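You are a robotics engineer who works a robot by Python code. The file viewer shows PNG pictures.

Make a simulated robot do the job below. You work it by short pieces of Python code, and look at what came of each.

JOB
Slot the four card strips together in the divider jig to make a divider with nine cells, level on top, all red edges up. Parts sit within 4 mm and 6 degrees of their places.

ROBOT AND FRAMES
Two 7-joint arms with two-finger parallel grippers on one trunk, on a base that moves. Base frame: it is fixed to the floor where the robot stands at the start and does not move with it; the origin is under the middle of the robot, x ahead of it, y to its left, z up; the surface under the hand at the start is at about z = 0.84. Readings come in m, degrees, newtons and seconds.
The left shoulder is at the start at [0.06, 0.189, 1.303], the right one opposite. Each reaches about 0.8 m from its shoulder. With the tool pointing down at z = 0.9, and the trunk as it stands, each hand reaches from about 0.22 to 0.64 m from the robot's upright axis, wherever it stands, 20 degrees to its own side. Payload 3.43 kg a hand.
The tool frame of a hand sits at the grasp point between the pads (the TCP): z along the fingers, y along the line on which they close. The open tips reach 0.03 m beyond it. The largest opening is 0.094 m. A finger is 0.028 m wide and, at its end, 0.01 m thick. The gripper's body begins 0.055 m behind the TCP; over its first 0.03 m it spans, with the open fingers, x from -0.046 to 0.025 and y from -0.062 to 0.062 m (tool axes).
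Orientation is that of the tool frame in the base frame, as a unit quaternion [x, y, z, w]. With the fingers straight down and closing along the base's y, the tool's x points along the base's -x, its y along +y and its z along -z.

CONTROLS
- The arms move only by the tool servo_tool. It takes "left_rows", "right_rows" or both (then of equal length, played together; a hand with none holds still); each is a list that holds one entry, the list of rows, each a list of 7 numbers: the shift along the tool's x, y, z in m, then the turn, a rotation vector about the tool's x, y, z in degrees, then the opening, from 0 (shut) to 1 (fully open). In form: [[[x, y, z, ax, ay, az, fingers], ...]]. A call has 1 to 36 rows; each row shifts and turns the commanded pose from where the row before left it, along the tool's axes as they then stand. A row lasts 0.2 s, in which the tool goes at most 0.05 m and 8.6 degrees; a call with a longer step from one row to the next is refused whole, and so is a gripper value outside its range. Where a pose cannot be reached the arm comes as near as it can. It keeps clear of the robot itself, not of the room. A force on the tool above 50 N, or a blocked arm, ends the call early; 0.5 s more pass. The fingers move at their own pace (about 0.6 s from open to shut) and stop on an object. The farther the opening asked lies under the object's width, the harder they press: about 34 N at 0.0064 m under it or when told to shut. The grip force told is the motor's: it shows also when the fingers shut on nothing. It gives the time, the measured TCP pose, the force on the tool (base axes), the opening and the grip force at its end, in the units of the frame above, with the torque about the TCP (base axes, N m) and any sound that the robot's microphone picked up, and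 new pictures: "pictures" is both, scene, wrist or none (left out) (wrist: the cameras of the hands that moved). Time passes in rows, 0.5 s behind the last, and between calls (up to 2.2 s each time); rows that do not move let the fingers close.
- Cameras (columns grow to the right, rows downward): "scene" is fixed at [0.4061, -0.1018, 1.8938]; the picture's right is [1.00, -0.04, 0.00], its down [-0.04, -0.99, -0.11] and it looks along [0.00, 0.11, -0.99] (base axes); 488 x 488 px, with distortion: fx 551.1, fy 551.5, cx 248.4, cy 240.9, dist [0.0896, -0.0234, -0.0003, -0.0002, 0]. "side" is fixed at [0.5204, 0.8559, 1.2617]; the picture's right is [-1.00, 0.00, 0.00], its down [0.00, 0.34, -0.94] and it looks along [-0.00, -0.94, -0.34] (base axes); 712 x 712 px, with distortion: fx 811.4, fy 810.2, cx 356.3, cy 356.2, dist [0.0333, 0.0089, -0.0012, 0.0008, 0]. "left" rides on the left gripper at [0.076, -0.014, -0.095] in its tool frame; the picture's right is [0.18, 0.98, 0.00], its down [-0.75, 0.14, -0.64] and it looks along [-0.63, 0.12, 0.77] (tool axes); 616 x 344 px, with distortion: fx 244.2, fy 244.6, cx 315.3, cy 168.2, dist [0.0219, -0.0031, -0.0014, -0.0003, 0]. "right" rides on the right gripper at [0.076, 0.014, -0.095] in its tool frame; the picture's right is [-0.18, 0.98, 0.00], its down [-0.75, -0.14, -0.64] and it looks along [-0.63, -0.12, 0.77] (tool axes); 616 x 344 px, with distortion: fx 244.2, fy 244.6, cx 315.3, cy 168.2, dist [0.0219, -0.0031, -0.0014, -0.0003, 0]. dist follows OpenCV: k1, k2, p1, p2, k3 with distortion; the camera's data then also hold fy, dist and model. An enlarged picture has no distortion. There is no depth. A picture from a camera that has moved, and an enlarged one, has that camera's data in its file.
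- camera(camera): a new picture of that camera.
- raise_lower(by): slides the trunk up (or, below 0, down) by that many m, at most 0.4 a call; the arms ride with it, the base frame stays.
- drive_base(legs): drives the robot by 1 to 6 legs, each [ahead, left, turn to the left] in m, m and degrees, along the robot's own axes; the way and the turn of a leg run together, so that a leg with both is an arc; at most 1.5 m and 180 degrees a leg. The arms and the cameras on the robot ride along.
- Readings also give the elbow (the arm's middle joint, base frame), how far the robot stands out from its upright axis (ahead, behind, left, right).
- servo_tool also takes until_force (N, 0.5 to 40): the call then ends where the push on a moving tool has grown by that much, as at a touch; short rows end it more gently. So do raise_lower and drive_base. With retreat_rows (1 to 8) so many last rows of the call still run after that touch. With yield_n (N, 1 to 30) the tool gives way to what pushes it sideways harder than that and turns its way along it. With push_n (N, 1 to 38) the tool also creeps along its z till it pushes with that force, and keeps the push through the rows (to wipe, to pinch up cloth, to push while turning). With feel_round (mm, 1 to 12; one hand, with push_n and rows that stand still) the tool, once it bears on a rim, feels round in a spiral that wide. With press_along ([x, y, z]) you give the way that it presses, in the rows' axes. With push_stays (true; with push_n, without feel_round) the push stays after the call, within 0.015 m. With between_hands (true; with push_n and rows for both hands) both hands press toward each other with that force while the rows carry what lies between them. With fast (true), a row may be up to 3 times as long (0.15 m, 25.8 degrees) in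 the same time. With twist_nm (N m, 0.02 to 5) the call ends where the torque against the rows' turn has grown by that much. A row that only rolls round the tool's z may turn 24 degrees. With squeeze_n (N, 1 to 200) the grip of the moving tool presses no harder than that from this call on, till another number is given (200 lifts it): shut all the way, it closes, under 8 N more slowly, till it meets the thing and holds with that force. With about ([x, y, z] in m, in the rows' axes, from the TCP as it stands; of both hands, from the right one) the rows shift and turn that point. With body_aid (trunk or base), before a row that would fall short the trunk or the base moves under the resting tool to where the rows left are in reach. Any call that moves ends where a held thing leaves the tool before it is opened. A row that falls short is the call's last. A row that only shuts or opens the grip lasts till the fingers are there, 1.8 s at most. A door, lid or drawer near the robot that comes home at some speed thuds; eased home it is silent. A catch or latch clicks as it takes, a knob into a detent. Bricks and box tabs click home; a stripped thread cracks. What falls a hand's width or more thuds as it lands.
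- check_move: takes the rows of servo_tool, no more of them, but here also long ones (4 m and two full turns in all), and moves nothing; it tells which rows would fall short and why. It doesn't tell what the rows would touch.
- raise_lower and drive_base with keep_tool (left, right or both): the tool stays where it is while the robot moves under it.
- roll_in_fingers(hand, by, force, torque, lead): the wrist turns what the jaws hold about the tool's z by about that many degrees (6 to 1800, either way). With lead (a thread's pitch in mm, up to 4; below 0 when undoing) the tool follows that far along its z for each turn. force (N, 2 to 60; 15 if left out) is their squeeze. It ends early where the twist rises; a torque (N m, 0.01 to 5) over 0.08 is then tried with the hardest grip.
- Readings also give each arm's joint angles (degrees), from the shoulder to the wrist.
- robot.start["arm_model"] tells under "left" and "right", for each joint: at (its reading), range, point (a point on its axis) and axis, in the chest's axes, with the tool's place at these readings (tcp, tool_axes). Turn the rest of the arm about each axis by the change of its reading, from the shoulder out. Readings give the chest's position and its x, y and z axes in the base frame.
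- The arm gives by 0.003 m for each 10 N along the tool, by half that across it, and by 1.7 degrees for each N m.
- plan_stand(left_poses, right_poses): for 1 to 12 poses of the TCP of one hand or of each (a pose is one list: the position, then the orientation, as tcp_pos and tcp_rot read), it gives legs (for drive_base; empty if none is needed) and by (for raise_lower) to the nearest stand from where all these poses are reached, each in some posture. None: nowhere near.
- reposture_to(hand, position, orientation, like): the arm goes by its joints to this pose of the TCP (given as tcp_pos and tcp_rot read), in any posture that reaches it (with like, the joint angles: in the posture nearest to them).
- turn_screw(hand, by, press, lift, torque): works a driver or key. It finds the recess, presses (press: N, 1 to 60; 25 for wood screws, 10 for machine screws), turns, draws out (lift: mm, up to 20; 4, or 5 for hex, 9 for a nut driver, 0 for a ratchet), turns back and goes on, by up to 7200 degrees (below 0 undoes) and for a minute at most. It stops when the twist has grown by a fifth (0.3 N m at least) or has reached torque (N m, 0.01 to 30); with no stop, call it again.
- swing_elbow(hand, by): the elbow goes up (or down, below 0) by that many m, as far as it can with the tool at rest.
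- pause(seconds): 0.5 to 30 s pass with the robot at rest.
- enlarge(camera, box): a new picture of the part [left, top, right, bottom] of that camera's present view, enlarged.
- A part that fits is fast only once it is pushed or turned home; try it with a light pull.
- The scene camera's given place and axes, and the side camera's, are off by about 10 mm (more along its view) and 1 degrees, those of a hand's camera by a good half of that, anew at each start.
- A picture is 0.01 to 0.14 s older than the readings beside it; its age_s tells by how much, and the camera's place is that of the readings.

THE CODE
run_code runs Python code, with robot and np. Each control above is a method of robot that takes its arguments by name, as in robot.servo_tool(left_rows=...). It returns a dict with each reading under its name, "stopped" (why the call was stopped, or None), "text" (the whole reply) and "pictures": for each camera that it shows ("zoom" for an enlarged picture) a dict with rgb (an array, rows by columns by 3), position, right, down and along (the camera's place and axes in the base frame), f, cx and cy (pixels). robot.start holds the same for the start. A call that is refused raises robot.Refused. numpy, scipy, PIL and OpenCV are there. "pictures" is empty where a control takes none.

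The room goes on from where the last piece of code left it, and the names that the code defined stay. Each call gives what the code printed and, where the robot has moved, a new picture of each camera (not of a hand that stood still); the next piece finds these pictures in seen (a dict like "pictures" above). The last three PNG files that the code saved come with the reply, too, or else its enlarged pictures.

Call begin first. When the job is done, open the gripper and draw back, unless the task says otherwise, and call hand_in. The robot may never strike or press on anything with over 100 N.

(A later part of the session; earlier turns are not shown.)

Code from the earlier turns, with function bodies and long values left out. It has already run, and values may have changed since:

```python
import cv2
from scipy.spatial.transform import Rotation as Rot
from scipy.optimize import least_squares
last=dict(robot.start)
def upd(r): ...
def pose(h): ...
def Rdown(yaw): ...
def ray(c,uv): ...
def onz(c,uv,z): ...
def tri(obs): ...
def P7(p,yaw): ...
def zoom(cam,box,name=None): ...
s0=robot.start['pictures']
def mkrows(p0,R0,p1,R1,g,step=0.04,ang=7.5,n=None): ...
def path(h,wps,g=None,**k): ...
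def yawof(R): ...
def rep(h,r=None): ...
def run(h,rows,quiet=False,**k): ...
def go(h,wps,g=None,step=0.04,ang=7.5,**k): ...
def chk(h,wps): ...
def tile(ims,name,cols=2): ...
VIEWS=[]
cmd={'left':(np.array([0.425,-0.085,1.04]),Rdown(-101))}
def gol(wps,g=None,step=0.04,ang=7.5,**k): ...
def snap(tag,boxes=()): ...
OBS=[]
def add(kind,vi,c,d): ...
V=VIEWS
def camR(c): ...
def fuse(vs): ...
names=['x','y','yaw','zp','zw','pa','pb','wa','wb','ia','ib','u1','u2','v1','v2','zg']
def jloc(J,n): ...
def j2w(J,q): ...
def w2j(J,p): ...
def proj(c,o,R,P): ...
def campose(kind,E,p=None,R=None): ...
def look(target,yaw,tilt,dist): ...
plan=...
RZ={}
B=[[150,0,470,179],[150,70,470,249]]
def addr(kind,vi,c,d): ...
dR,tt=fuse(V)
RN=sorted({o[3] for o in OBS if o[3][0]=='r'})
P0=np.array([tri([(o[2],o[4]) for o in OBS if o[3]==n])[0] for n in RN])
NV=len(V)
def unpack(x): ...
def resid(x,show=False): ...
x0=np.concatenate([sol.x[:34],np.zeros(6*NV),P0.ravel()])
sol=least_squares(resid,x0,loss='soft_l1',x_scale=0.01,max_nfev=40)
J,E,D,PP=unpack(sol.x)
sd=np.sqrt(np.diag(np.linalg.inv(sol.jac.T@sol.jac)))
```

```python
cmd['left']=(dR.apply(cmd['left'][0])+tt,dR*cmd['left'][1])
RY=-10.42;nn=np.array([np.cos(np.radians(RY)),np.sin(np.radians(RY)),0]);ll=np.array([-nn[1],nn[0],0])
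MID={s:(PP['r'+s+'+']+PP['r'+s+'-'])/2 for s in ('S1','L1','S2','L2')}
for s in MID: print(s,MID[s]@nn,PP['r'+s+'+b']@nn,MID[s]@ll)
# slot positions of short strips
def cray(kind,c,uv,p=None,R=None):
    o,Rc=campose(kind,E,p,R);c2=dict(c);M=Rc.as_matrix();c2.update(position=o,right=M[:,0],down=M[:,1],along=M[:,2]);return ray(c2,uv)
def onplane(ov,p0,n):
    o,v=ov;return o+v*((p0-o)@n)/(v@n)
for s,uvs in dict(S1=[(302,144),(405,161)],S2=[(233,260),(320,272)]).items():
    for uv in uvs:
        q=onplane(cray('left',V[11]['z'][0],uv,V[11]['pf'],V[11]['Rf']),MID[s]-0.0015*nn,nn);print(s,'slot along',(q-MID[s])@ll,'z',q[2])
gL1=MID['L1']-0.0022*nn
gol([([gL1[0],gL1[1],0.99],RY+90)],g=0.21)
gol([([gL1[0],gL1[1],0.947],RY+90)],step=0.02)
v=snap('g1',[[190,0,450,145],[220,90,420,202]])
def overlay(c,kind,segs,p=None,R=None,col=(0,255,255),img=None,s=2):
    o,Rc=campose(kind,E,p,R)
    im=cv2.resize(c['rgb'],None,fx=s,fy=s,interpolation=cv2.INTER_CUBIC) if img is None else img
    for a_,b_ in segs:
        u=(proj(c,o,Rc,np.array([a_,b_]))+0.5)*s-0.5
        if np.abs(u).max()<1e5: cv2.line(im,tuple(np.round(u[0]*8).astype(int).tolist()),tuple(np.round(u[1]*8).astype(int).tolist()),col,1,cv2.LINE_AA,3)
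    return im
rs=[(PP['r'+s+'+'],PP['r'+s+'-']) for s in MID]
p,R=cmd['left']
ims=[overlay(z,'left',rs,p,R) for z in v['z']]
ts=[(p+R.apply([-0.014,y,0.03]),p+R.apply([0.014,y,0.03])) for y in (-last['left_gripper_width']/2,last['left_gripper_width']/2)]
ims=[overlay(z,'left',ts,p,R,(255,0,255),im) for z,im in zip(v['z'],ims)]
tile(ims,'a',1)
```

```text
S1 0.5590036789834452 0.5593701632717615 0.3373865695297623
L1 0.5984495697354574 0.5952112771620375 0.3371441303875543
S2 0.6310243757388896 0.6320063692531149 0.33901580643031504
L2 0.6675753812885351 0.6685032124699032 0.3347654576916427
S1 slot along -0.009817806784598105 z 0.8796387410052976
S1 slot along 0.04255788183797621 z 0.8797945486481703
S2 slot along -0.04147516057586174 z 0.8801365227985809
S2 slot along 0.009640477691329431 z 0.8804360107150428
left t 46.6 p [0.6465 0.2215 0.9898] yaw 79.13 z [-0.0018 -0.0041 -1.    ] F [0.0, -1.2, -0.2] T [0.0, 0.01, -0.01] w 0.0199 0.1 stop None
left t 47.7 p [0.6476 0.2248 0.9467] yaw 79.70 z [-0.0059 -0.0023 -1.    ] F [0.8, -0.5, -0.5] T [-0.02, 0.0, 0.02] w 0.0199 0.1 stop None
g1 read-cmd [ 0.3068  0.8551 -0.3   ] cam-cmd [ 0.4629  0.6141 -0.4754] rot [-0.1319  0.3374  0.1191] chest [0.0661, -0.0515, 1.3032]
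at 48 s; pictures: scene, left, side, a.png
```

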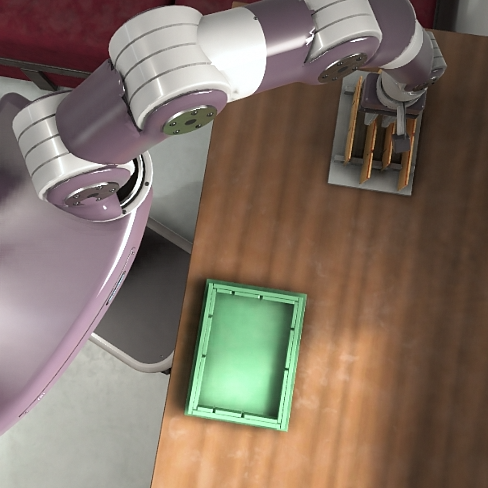

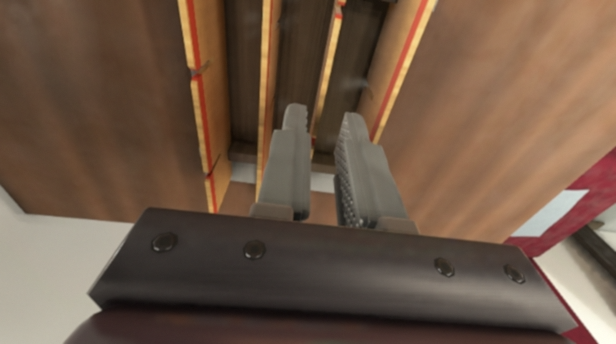

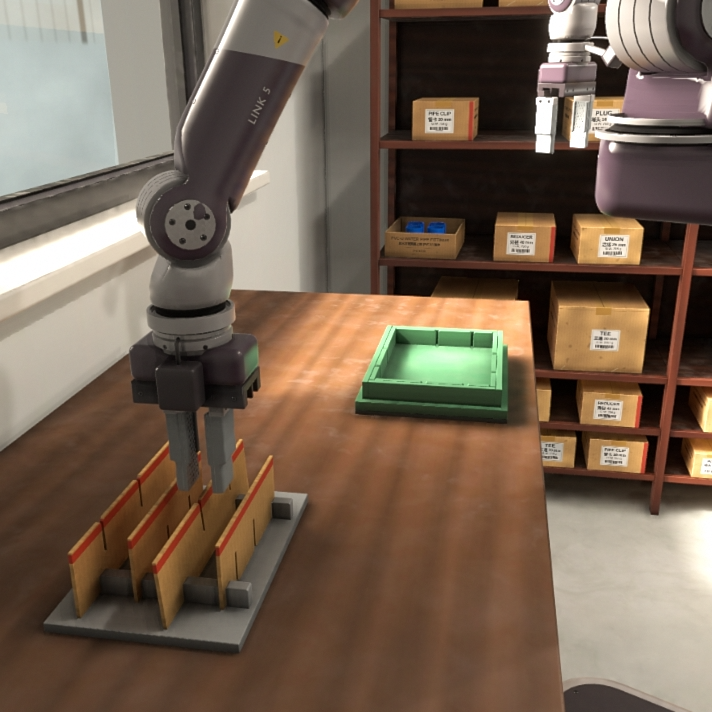

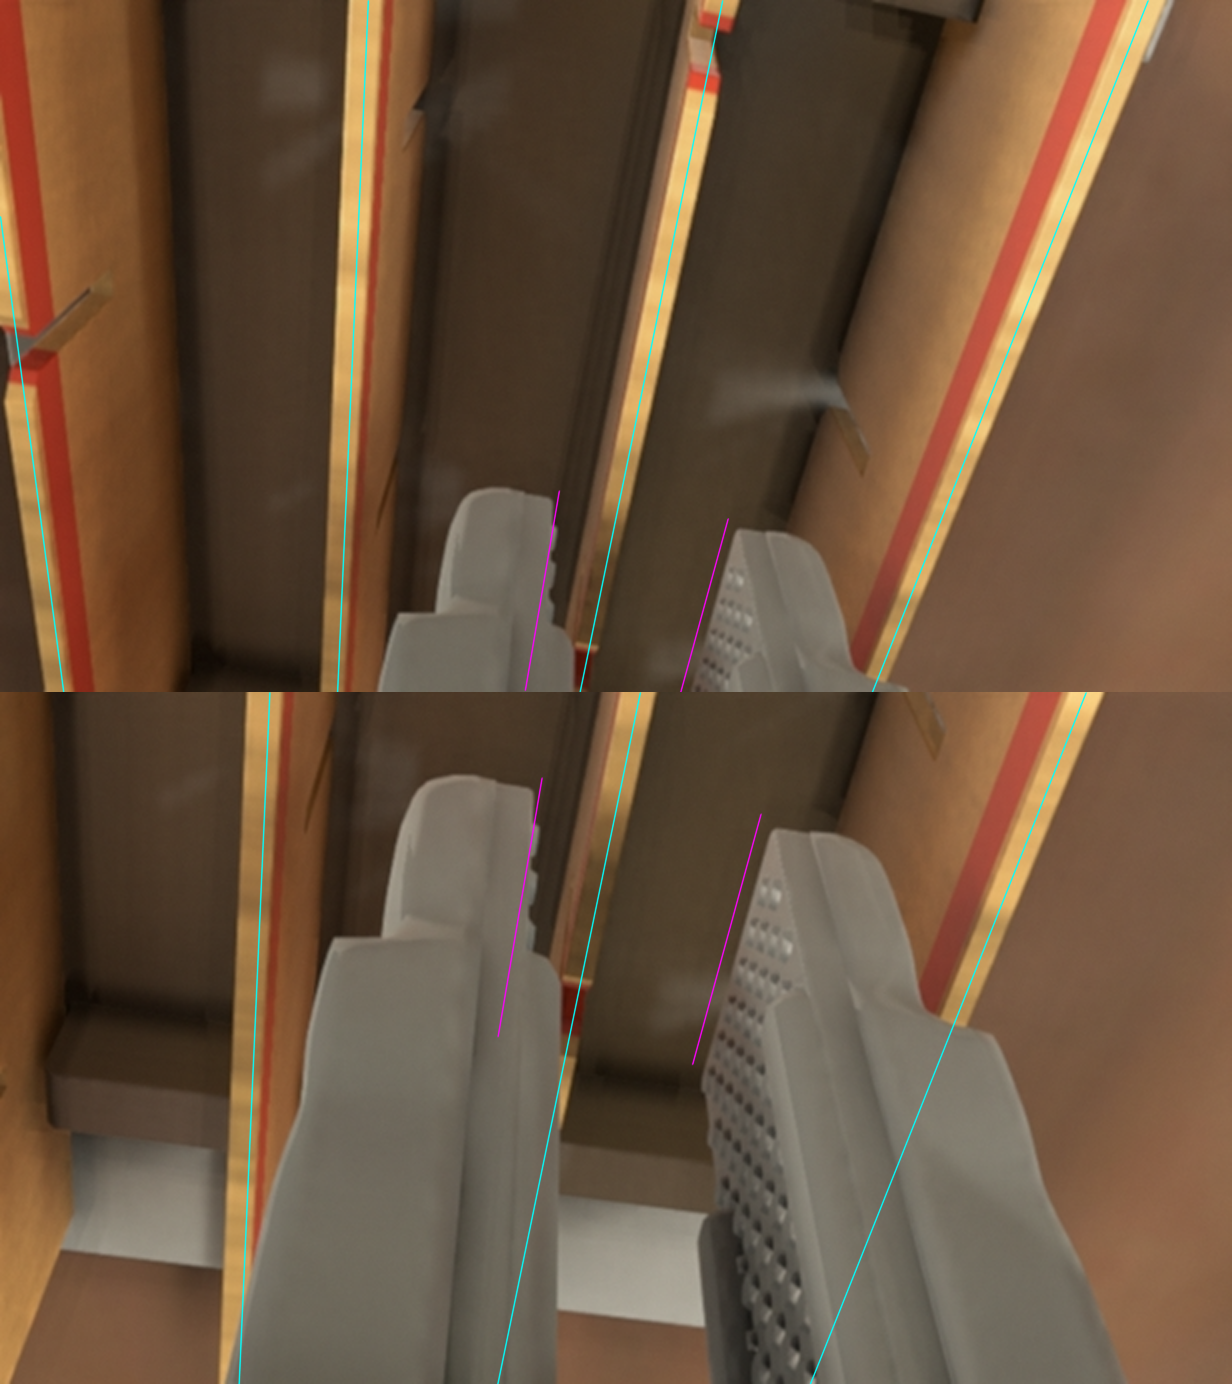

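```python
gol([([gL1[0],gL1[1],0.911],RY+90)],step=0.01)
def hold(g,n=3,**k): return run('left',[[0,0,0,0,0,0,float(g)]]*n,**k)
hold(0.21,2)
hold(0.09,3)
hold(0.0,4)
v=snap('g1c',[[190,0,450,145]])
p,R=cmd['left']
tile([overlay(v['z'][0],'left',rs,p,R)],'a',1)
z=zoom('side',[60,420,300,660],'b')
```

```text
left t 49.6 p [0.6481 0.2229 0.9104] yaw 79.70 z [-0.0059 -0.0023 -1.    ] F [-0.5, -0.6, -1.4] T [0.02, 0.01, 0.0] w 0.0199 0.1 stop None
left t 50.1 p [0.6476 0.2236 0.9096] yaw 79.70 z [-0.0059 -0.0023 -1.    ] F [-0.6, -0.6, -0.7] T [0.01, 0.01, -0.03] w 0.0199 0.1 stop None
left t 51.3 p [0.6478 0.2238 0.9094] yaw 79.70 z [-0.0059 -0.0023 -1.    ] F [0.2, -0.2, -0.3] T [-0.02, 0.0, 0.05] w 0.0081 0.1 stop None
left t 52.5 p [0.6474 0.2247 0.9117] yaw 79.70 z [ 0.0026 -0.0031 -1.    ] F [0.7, -0.1, 0.1] T [0.02, -0.02, -0.01] w 0.0063 33.8 stop None
g1c read-cmd [0.0068 0.9551 0.6   ] cam-cmd [ 0.5663 -0.5584  0.0631] rot [-0.176  -0.1466  0.1191] chest [0.0661, -0.0515, 1.3032]
at 53 s; pictures: scene, left, side, a.png, b.png
```

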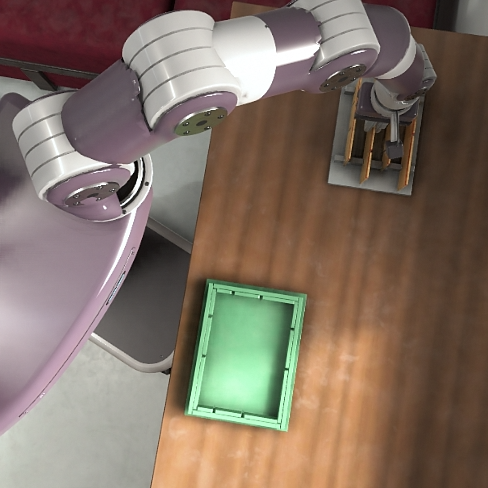

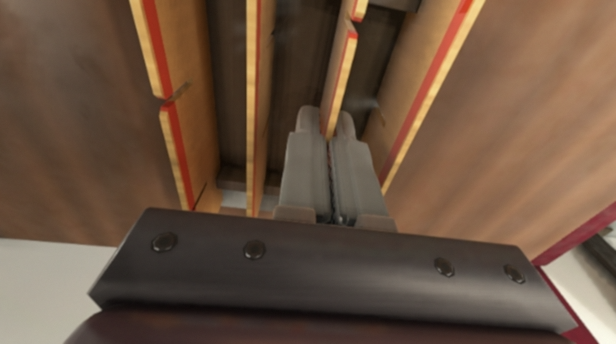

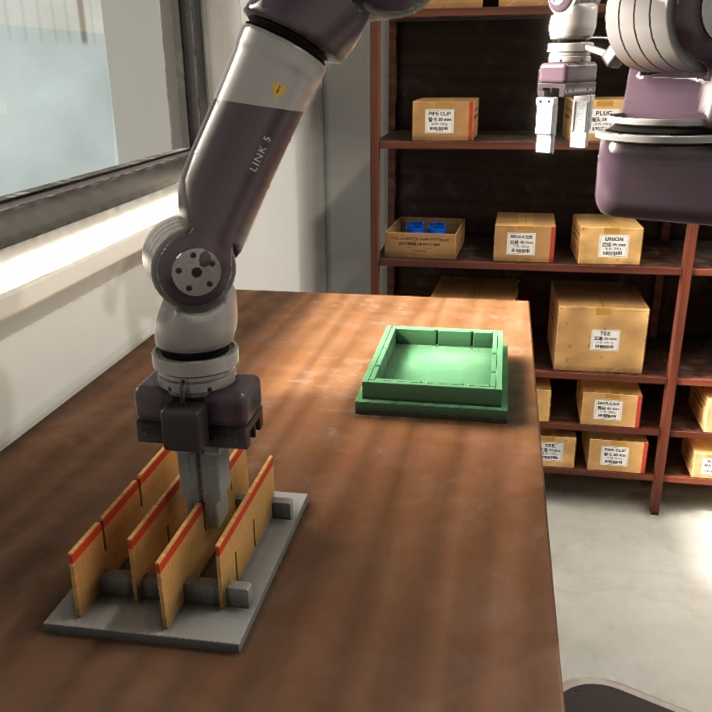

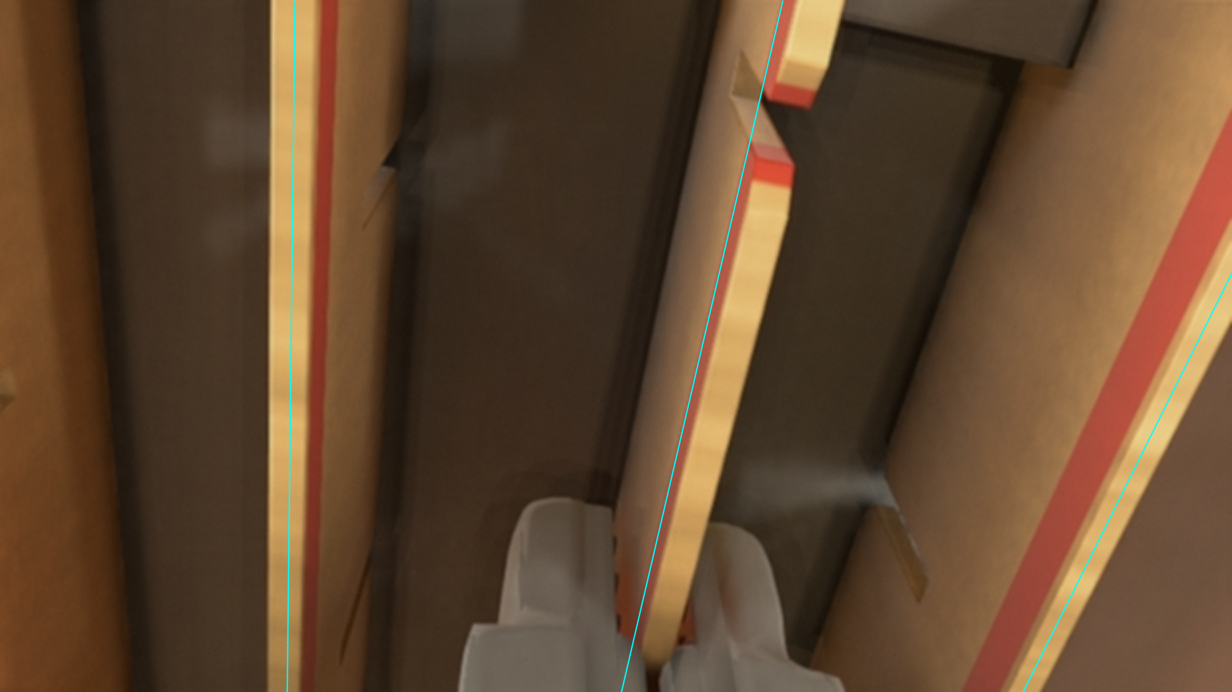

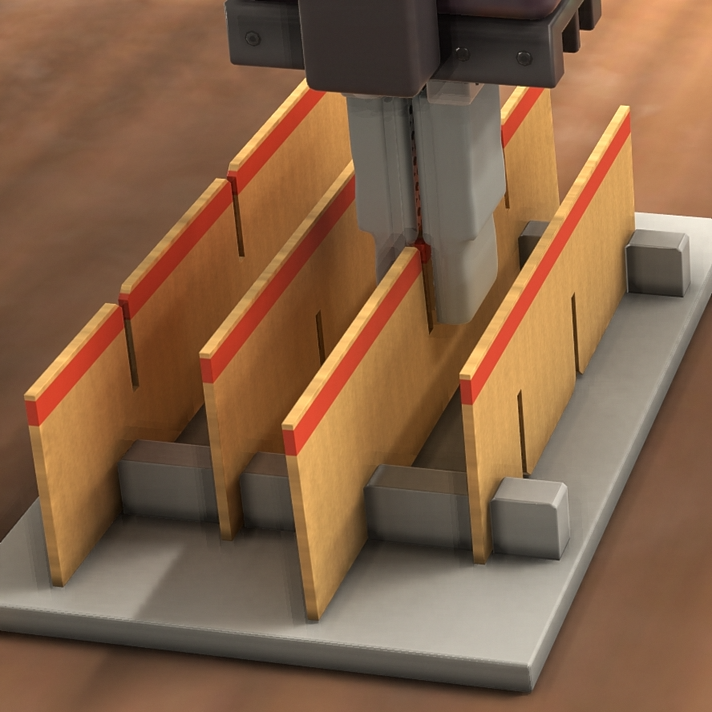

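```python
gol([([gL1[0],gL1[1],0.935],RY+90)],step=0.005)
z=zoom('side',[60,420,300,660],'b')
v=snap('g1d',[[190,0,450,145]])
tile([v['z'][0]['rgb']],'a',1)
```

```text
left t 54.4 p [0.647  0.2259 0.9334] yaw 79.61 z [ 0.001  -0.0044 -1.    ] F [0.0, 0.7, 0.6] T [0.02, -0.03, 0.01] w 0.0063 33.8 stop None
g1d read-cmd [-0.4932  2.2551 -1.8   ] cam-cmd [0.9388 2.6194 0.2644] rot [-0.2495 -0.0586  0.0311] chest [0.066, -0.0514, 1.3032]
at 55 s; pictures: scene, left, side, b.png, a.png
```

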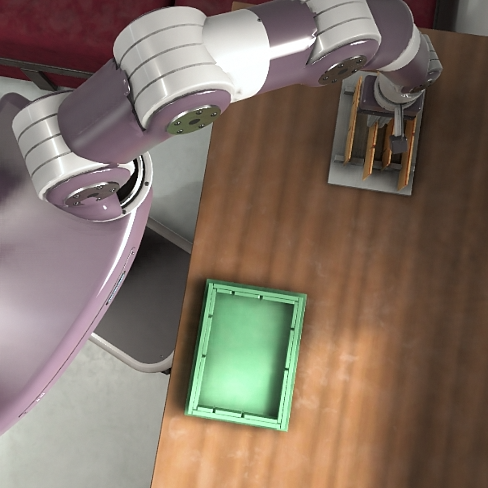

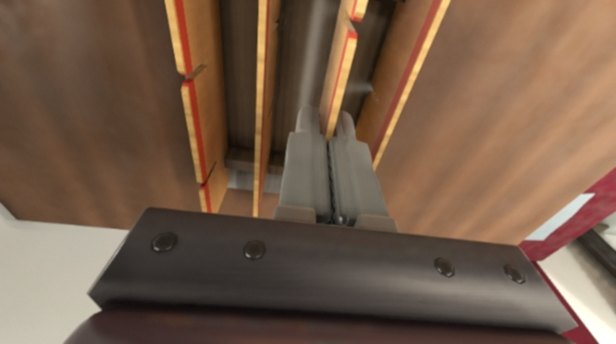

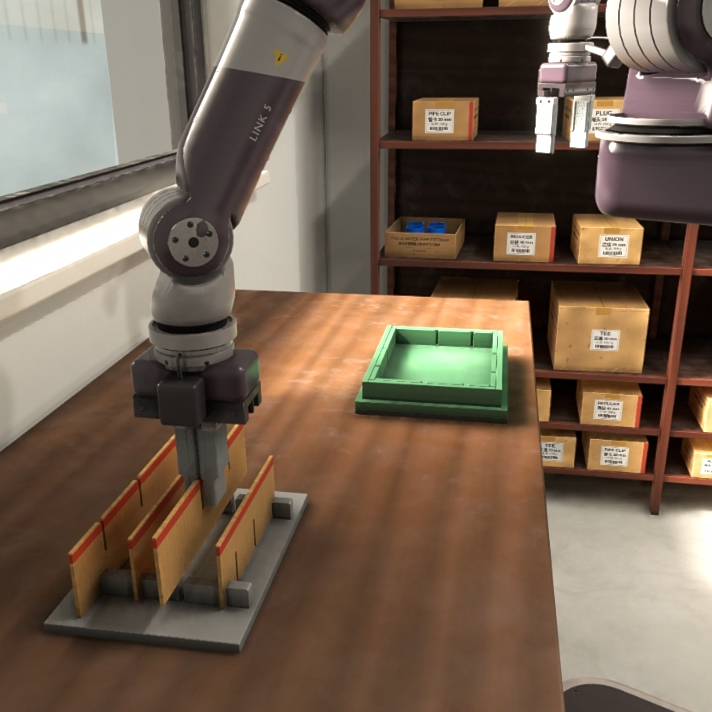

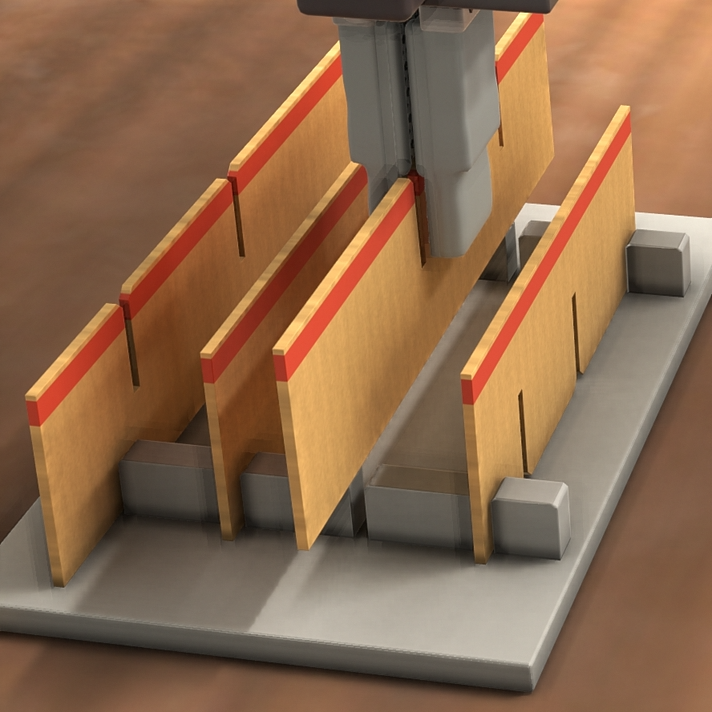

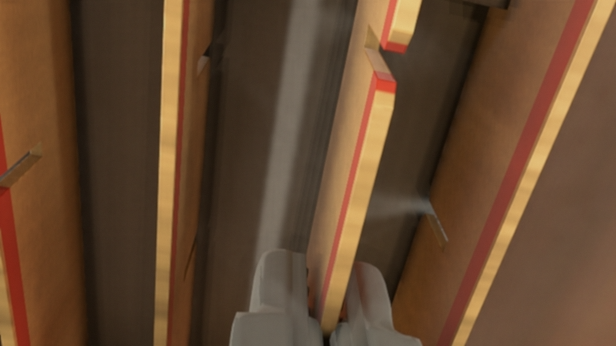

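```python
gol([([gL1[0],gL1[1],1.02],RY+90)],step=0.02)
JY=np.degrees(J[2]);d=dict(zip(names,J))
t1=j2w(J,[d['u1'],0,0])
gol([([0.55,0.02,1.02],-10),([t1[0],t1[1],1.01],JY-90)],step=0.03,ang=6)
gol([([t1[0],t1[1],0.952],JY-90)],step=0.015)
v=snap('p1',[[190,0,450,145]])
def jigsegs():
    S=[]
    def ring(a,b,z):
        c=[j2w(J,[a*i,b*j,z]) for i,j in((1,1),(1,-1),(-1,-1),(-1,1))];return [(c[i],c[(i+1)%4]) for i in range(4)]
    S+=ring(d['wa'],d['wb'],d['zw'])
    for s in(1,-1):
        for u in(d['u1'],d['u2']): S+=[(j2w(J,[u,s*d['ib'],d['zp']]),j2w(J,[u,s*d['ib'],d['zw']])),(j2w(J,[u,s*d['ib'],d['zw']]),j2w(J,[u,s*0.1087,d['zw']]))]
        for w in(d['v1'],d['v2']): S+=[(j2w(J,[s*d['ia'],w,d['zp']]),j2w(J,[s*d['ia'],w,d['zw']])),(j2w(J,[s*d['ia'],w,d['zw']]),j2w(J,[s*0.0787,w,d['zw']]))]
    return S
def stripsegs(p,R,L,x0=0,z0=0.0007):
    c=[p+R.apply([x0+i*L/2,0,z0+j]) for i,j in((1,0),(1,.06),(-1,.06),(-1,0))];return [(c[i],c[(i+1)%4]) for i in range(4)]
def zat(cam,P,half):
    c=s0[cam];o,R=campose(cam,E);u=proj(c,o,R,P)
    return zoom(cam,[round(u[0])-half,round(u[1])-half,round(u[0])+half,round(u[1])+half])
p,R=cmd['left']
zs=zat('side',j2w(J,[d['u1'],0,0.915]),60);tile([zs['rgb']],'b',1)
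zc=zat('scene',j2w(J,[d['u1'],-0.10,0.9]),41);zc2=zat('scene',j2w(J,[d['u1'],0.10,0.9]),41);tile([zc['rgb'],zc2['rgb']],'c')
tile([overlay(v['z'][0],'left',jigsegs()+stripsegs(p,R,0.216),p,R)],'a',1)
```

```text
left t 56.3 p [0.6471 0.223  1.0185] yaw 79.61 z [ 0.001  -0.0044 -1.    ] F [0.8, 0.2, 0.2] T [-0.03, 0.0, 0.02] w 0.0063 34.1 stop None
left t 63.7 p [ 0.3579 -0.1876  1.0111] yaw -100.71 z [-0.0018 -0.0041 -1.    ] F [0.3, 0.9, -0.7] T [0.0, 0.0, 0.03] w 0.0063 33.9 stop None
left t 65.0 p [ 0.3584 -0.1873  0.9536] yaw -100.71 z [-0.0018 -0.0041 -1.    ] F [-0.3, 0.2, -0.9] T [0.02, 0.02, 0.01] w 0.0063 34.3 stop None
p1 read-cmd [0.3549 0.4574 2.1   ] cam-cmd [0.214  0.3915 2.3179] rot [-0.2347  0.1029 -0.2201] chest [0.0655, -0.0527, 1.2983]
at 65 s; pictures: scene, left, side, b.png, c.png, a.png
```

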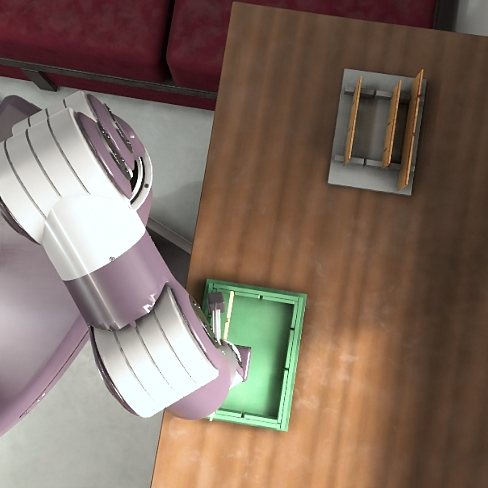

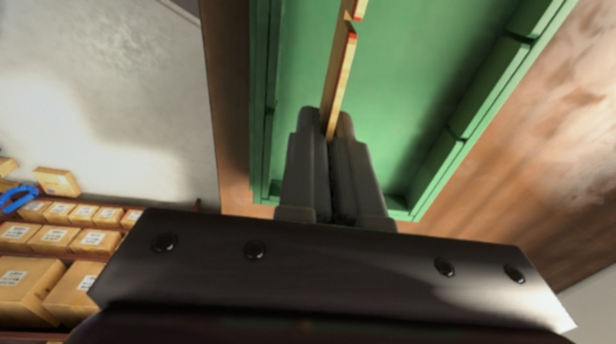

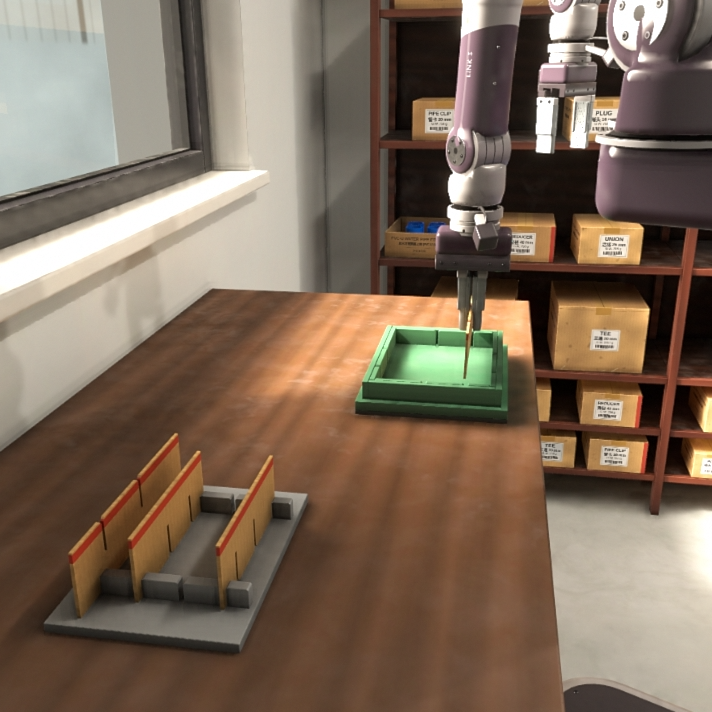

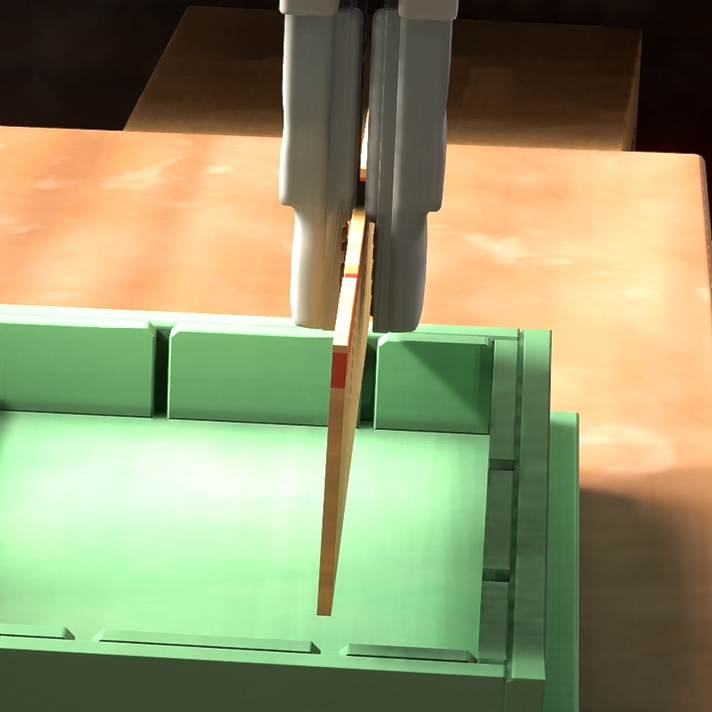

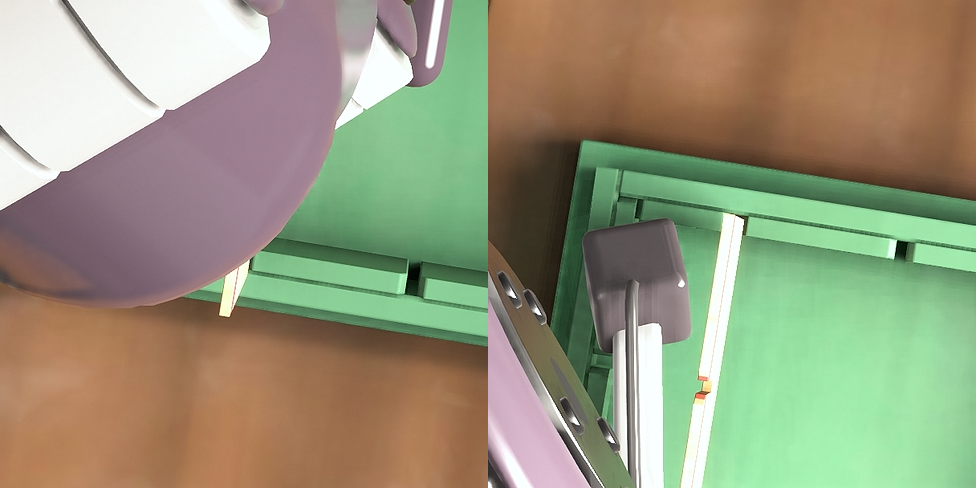

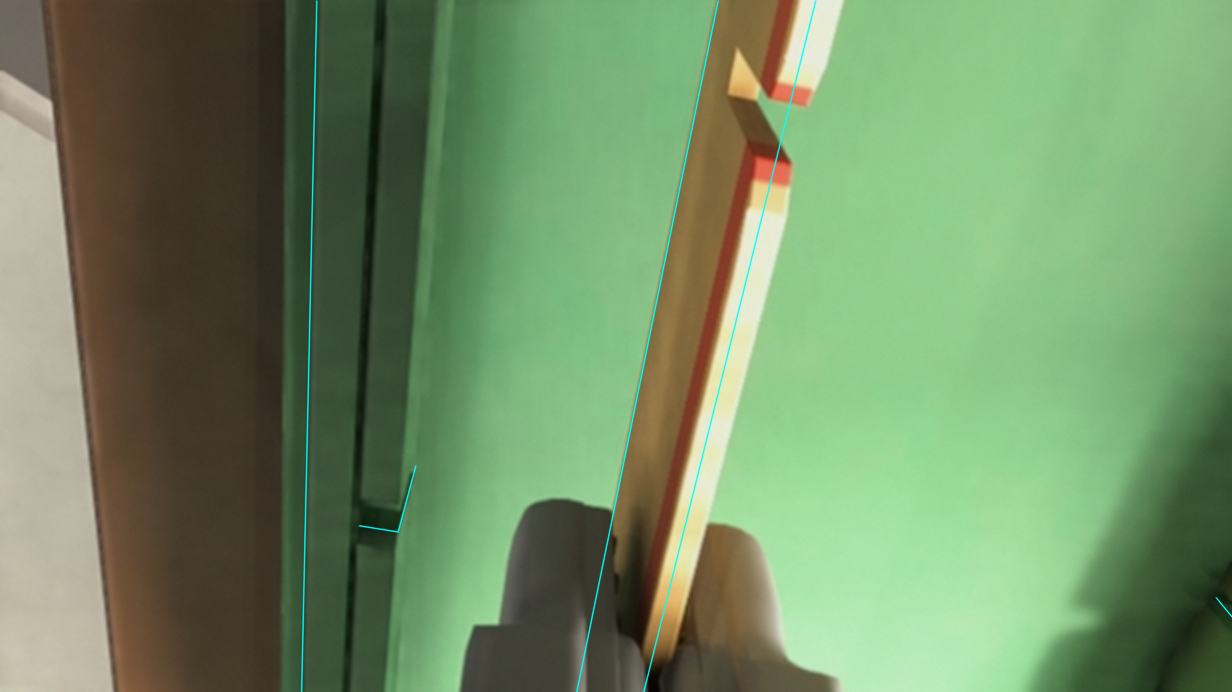

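```python
def tri2(obs):
    A=np.zeros((3,3));b=np.zeros(3);rs_=[cray(*o) for o in obs]
    for o,v in rs_:
        M=np.eye(3)-np.outer(v,v);A+=M;b+=M@o
    p=np.linalg.solve(A,b);return p,max(np.linalg.norm(np.cross(p-o,v)) for o,v in rs_)
def J3(obs):
    p,e=tri2(obs);return w2j(J,p)*1e3,round(e*1e3,2)
eu=Rot.from_euler('z',J[2]).apply([1,0,0]);ev=Rot.from_euler('z',J[2]).apply([0,1,0]);ez=np.array([0,0,1.])
def Jv(kind,c,uv,v): return w2j(J,onplane(cray(kind,c,uv),j2w(J,[0,v,0]),ev))*1e3
def Ju(kind,c,uv,u): return w2j(J,onplane(cray(kind,c,uv),j2w(J,[u,0,0]),eu))*1e3
def Jz(kind,c,uv,z): return w2j(J,onplane(cray(kind,c,uv),np.array([0,0,z]),ez))*1e3
print('N top',J3([('side',zs,(341,346)),('scene',zc2,(242,213))]))
print('S top',J3([('side',zs,(366,111)),('scene',zc,(224,316))]))
print('N bot',Jv('side',zs,(324,615),0.108),'N groove',Jv('side',zs,(330,654),0.106),'S groove',Jv('side',zs,(366,428),-0.103))
print('N2',Jz('scene',zc2,(902-488,249),0.883),'S2',Jz('scene',zc,(413,284),0.883))
ims=[overlay(z,'scene',jigsegs()+stripsegs(p,R,0.216)) for z in (zc,zc2)]
tile([ims[0][380:780,300:976],ims[1][260:660,150:976]],'a',1)
tile([overlay(zs,'side',jigsegs()+stripsegs(p,R,0.216))[200:1424,400:1200]],'b',1)
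```

```text
N top (array([-41.6779, 107.9282, 952.6413]), np.float64(0.2))
S top (array([ -40.4064, -111.1553,  941.5056]), np.float64(2.01))
N bot [-40.5906 108.     893.2297] N groove [-42.0945 106.     883.702 ] S groove [ -41.9117 -103.      860.9786]
N2 [ 10.0083 106.0202 883.    ] S2 [   9.8355 -105.9668  883.    ]
at 65 s; pictures: a.png, b.png
```

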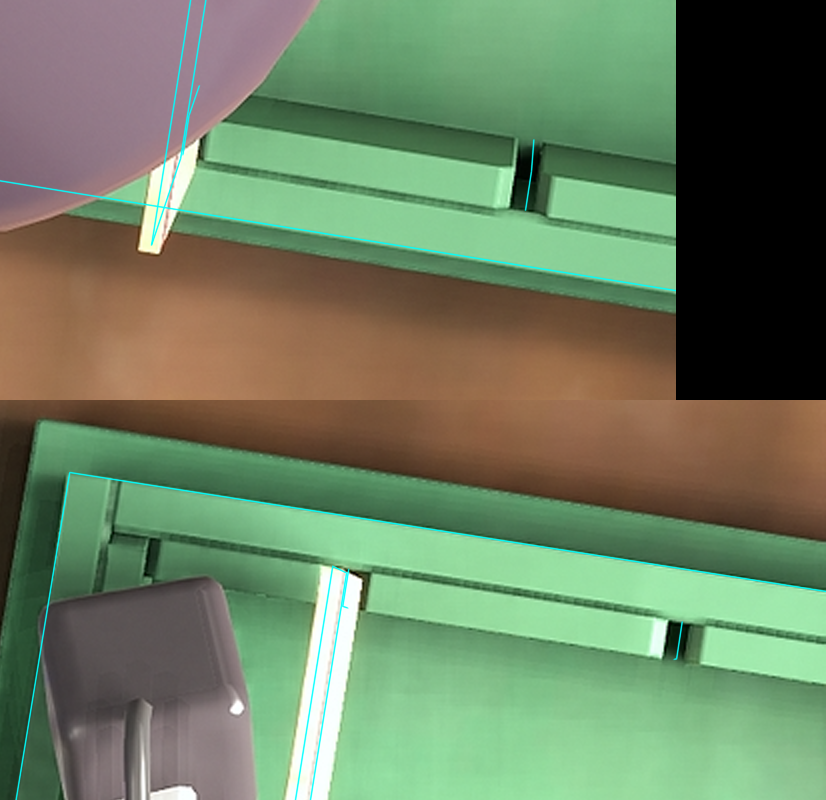

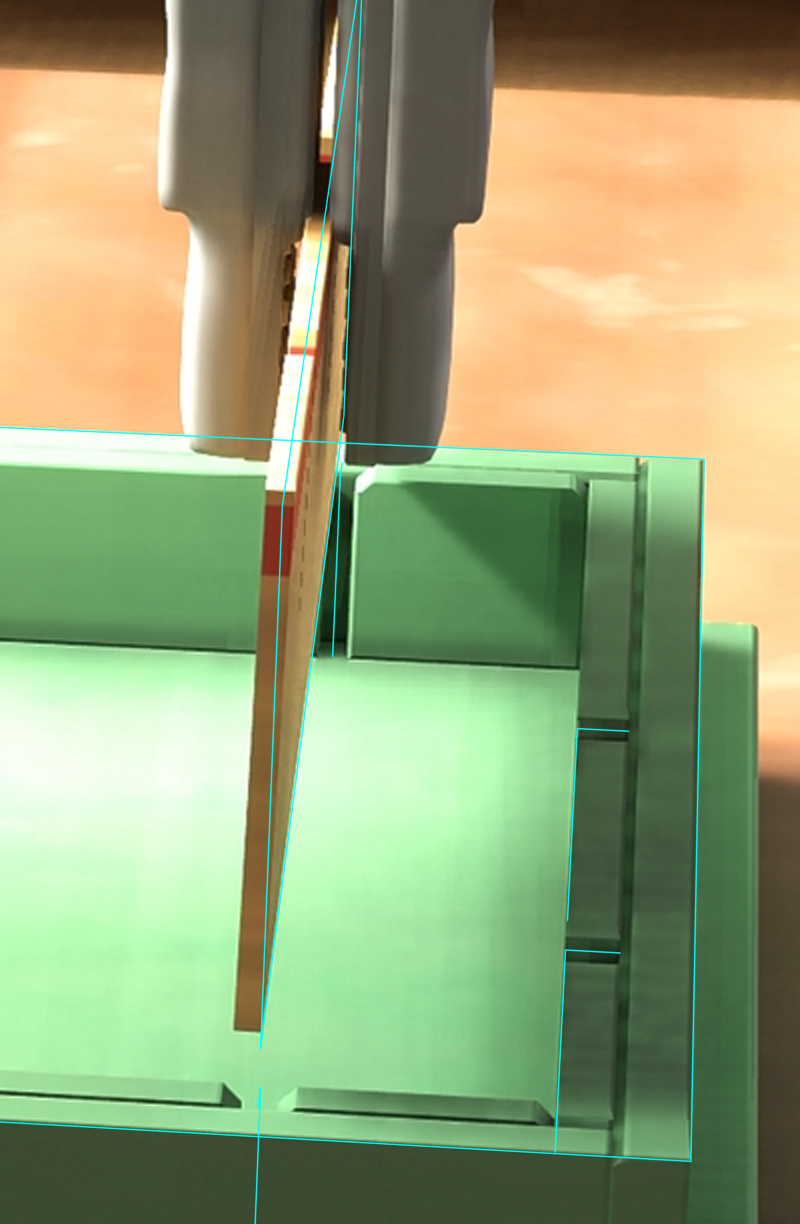

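```python
def nudge(du=0,dv=0,dz=0,ru=0,rv=0,rz=0,step=0.002,**k):
    p,R=cmd['left']
    return gol([(p+(du*eu+dv*ev+dz*ez)*1e-3,Rot.from_rotvec(np.radians(ru*eu+rv*ev+rz*ez))*R)],step=step,**k)
nudge(rv=0.9,dv=0.2)
r=nudge(dz=-13,until_force=3)
hold(0,3)
def views(u,vv=(-0.10,0.10)):
    global zs,zc,zc2
    zs=zat('side',j2w(J,[u,0,0.905]),60)
    zc=zat('scene',j2w(J,[u,vv[0],0.9]),41);zc2=zat('scene',j2w(J,[u,vv[1],0.9]),41)
    tile([zs['rgb']],'b',1);tile([zc['rgb'],zc2['rgb']],'c')
views(d['u1'])
```

```text
left t 66.1 p [ 0.3574 -0.1868  0.9538] yaw -100.55 z [-0.0156  0.     -0.9999] F [-0.7, 0.2, 0.1] T [0.01, 0.0, 0.0] w 0.0063 33.7 stop None
left t 67.8 p [ 0.3571 -0.1868  0.9402] yaw -100.55 z [-0.0172 -0.0013 -0.9999] F [-0.5, 0.3, -0.2] T [0.03, 0.04, -0.05] w 0.0063 33.9 stop None
left t 68.5 p [ 0.3571 -0.1868  0.9404] yaw -100.55 z [-0.0156  0.     -0.9999] F [0.5, 1.3, -1.2] T [0.06, -0.01, -0.02] w 0.0063 34.0 stop None
at 69 s; pictures: scene, left, side, b.png, c.png
```

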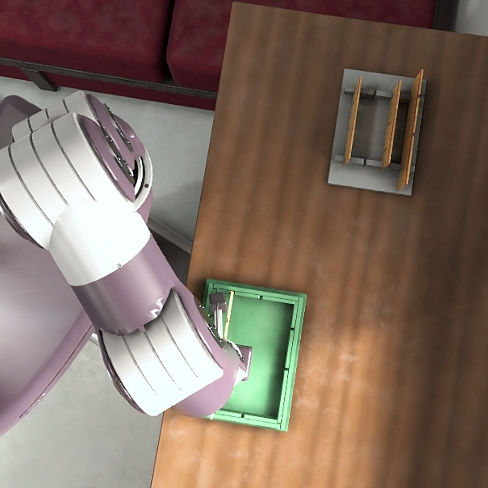

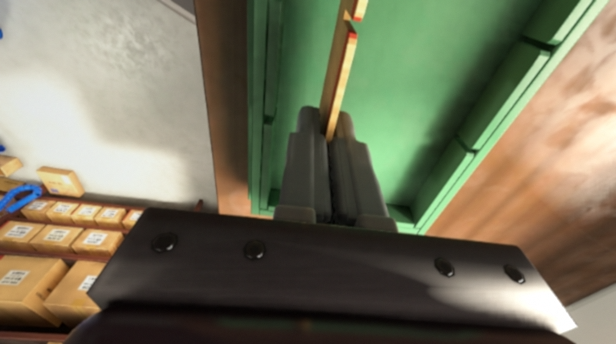

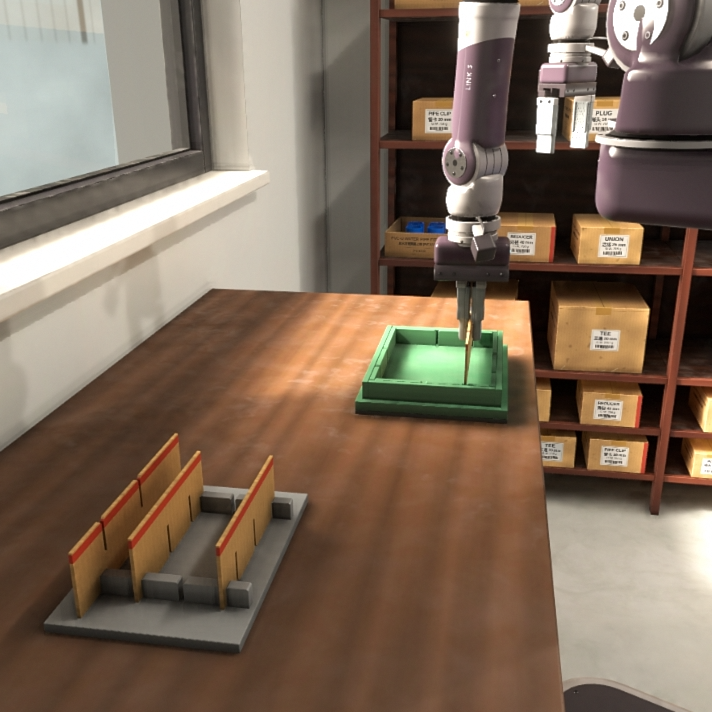

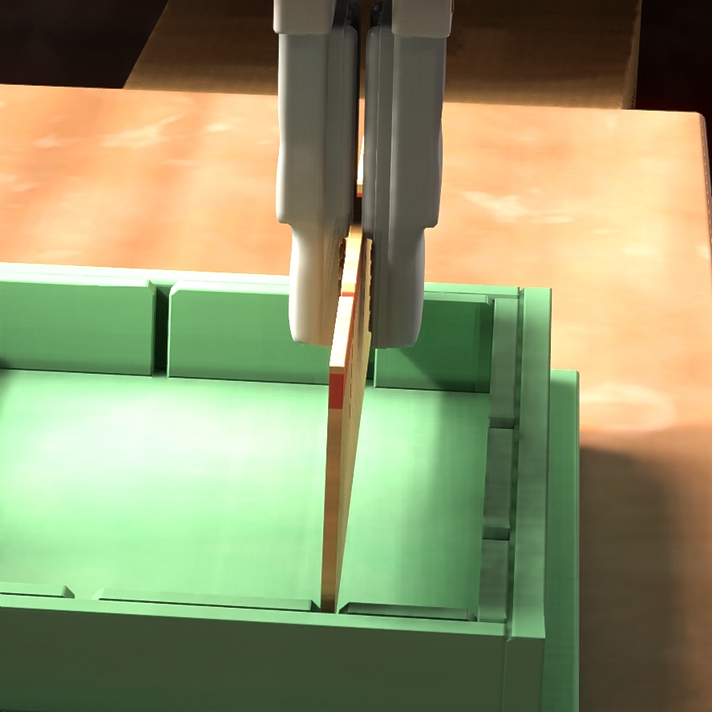

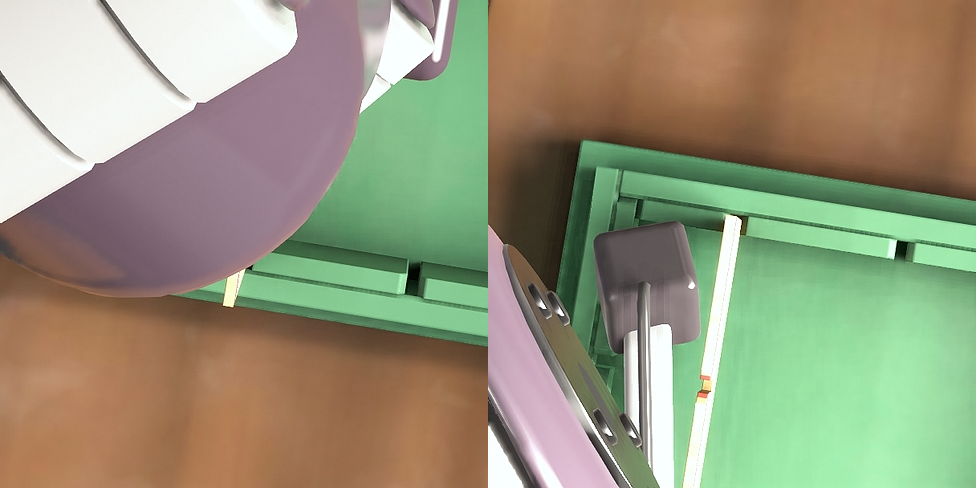

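```python
print(cmd['left'][0])
r=nudge(dz=-16,until_force=4)
if not r['stopped']: r=nudge(dz=-6,step=0.001,until_force=3)
hold(0,3)
views(d['u1'])
```

```text
[ 0.3577 -0.1871  0.939 ]
left t 70.6 p [ 0.3566 -0.1879  0.9239] yaw -100.55 z [-0.0156  0.     -0.9999] F [-0.1, 0.9, 0.4] T [0.06, 0.02, -0.01] w 0.0063 34.2 stop None
left t 72.1 p [ 0.3572 -0.1881  0.9213] yaw -100.55 z [-0.0156  0.     -0.9999] F [-0.9, 0.2, 0.0] T [0.03, -0.01, -0.02] w 0.0063 33.7 stop stopped in row 5 (left hand): the force on the tool changed by as much as was asked; the commanded pose now lies on the row's line, as far along as the tool got
: [[0.8277, -0.5611, -0.0011], [0.5611, 0.8277, 0.0008], [0.0005, -0.0013, 1.0]]
stops so far: 1
stopped in row 5 (left hand): the force on the tool changed by as much as was asked; the commanded pose now lies on the row's line, as far along as the tool got
left t 72.7 p [ 0.3572 -0.1883  0.9212] yaw -100.55 z [-0.0156  0.     -0.9999] F [0.3, -0.2, -0.5] T [0.03, 0.0, 0.01] w 0.0063 33.7 stop None
at 73 s; pictures: scene, left, side, b.png, c.png
```

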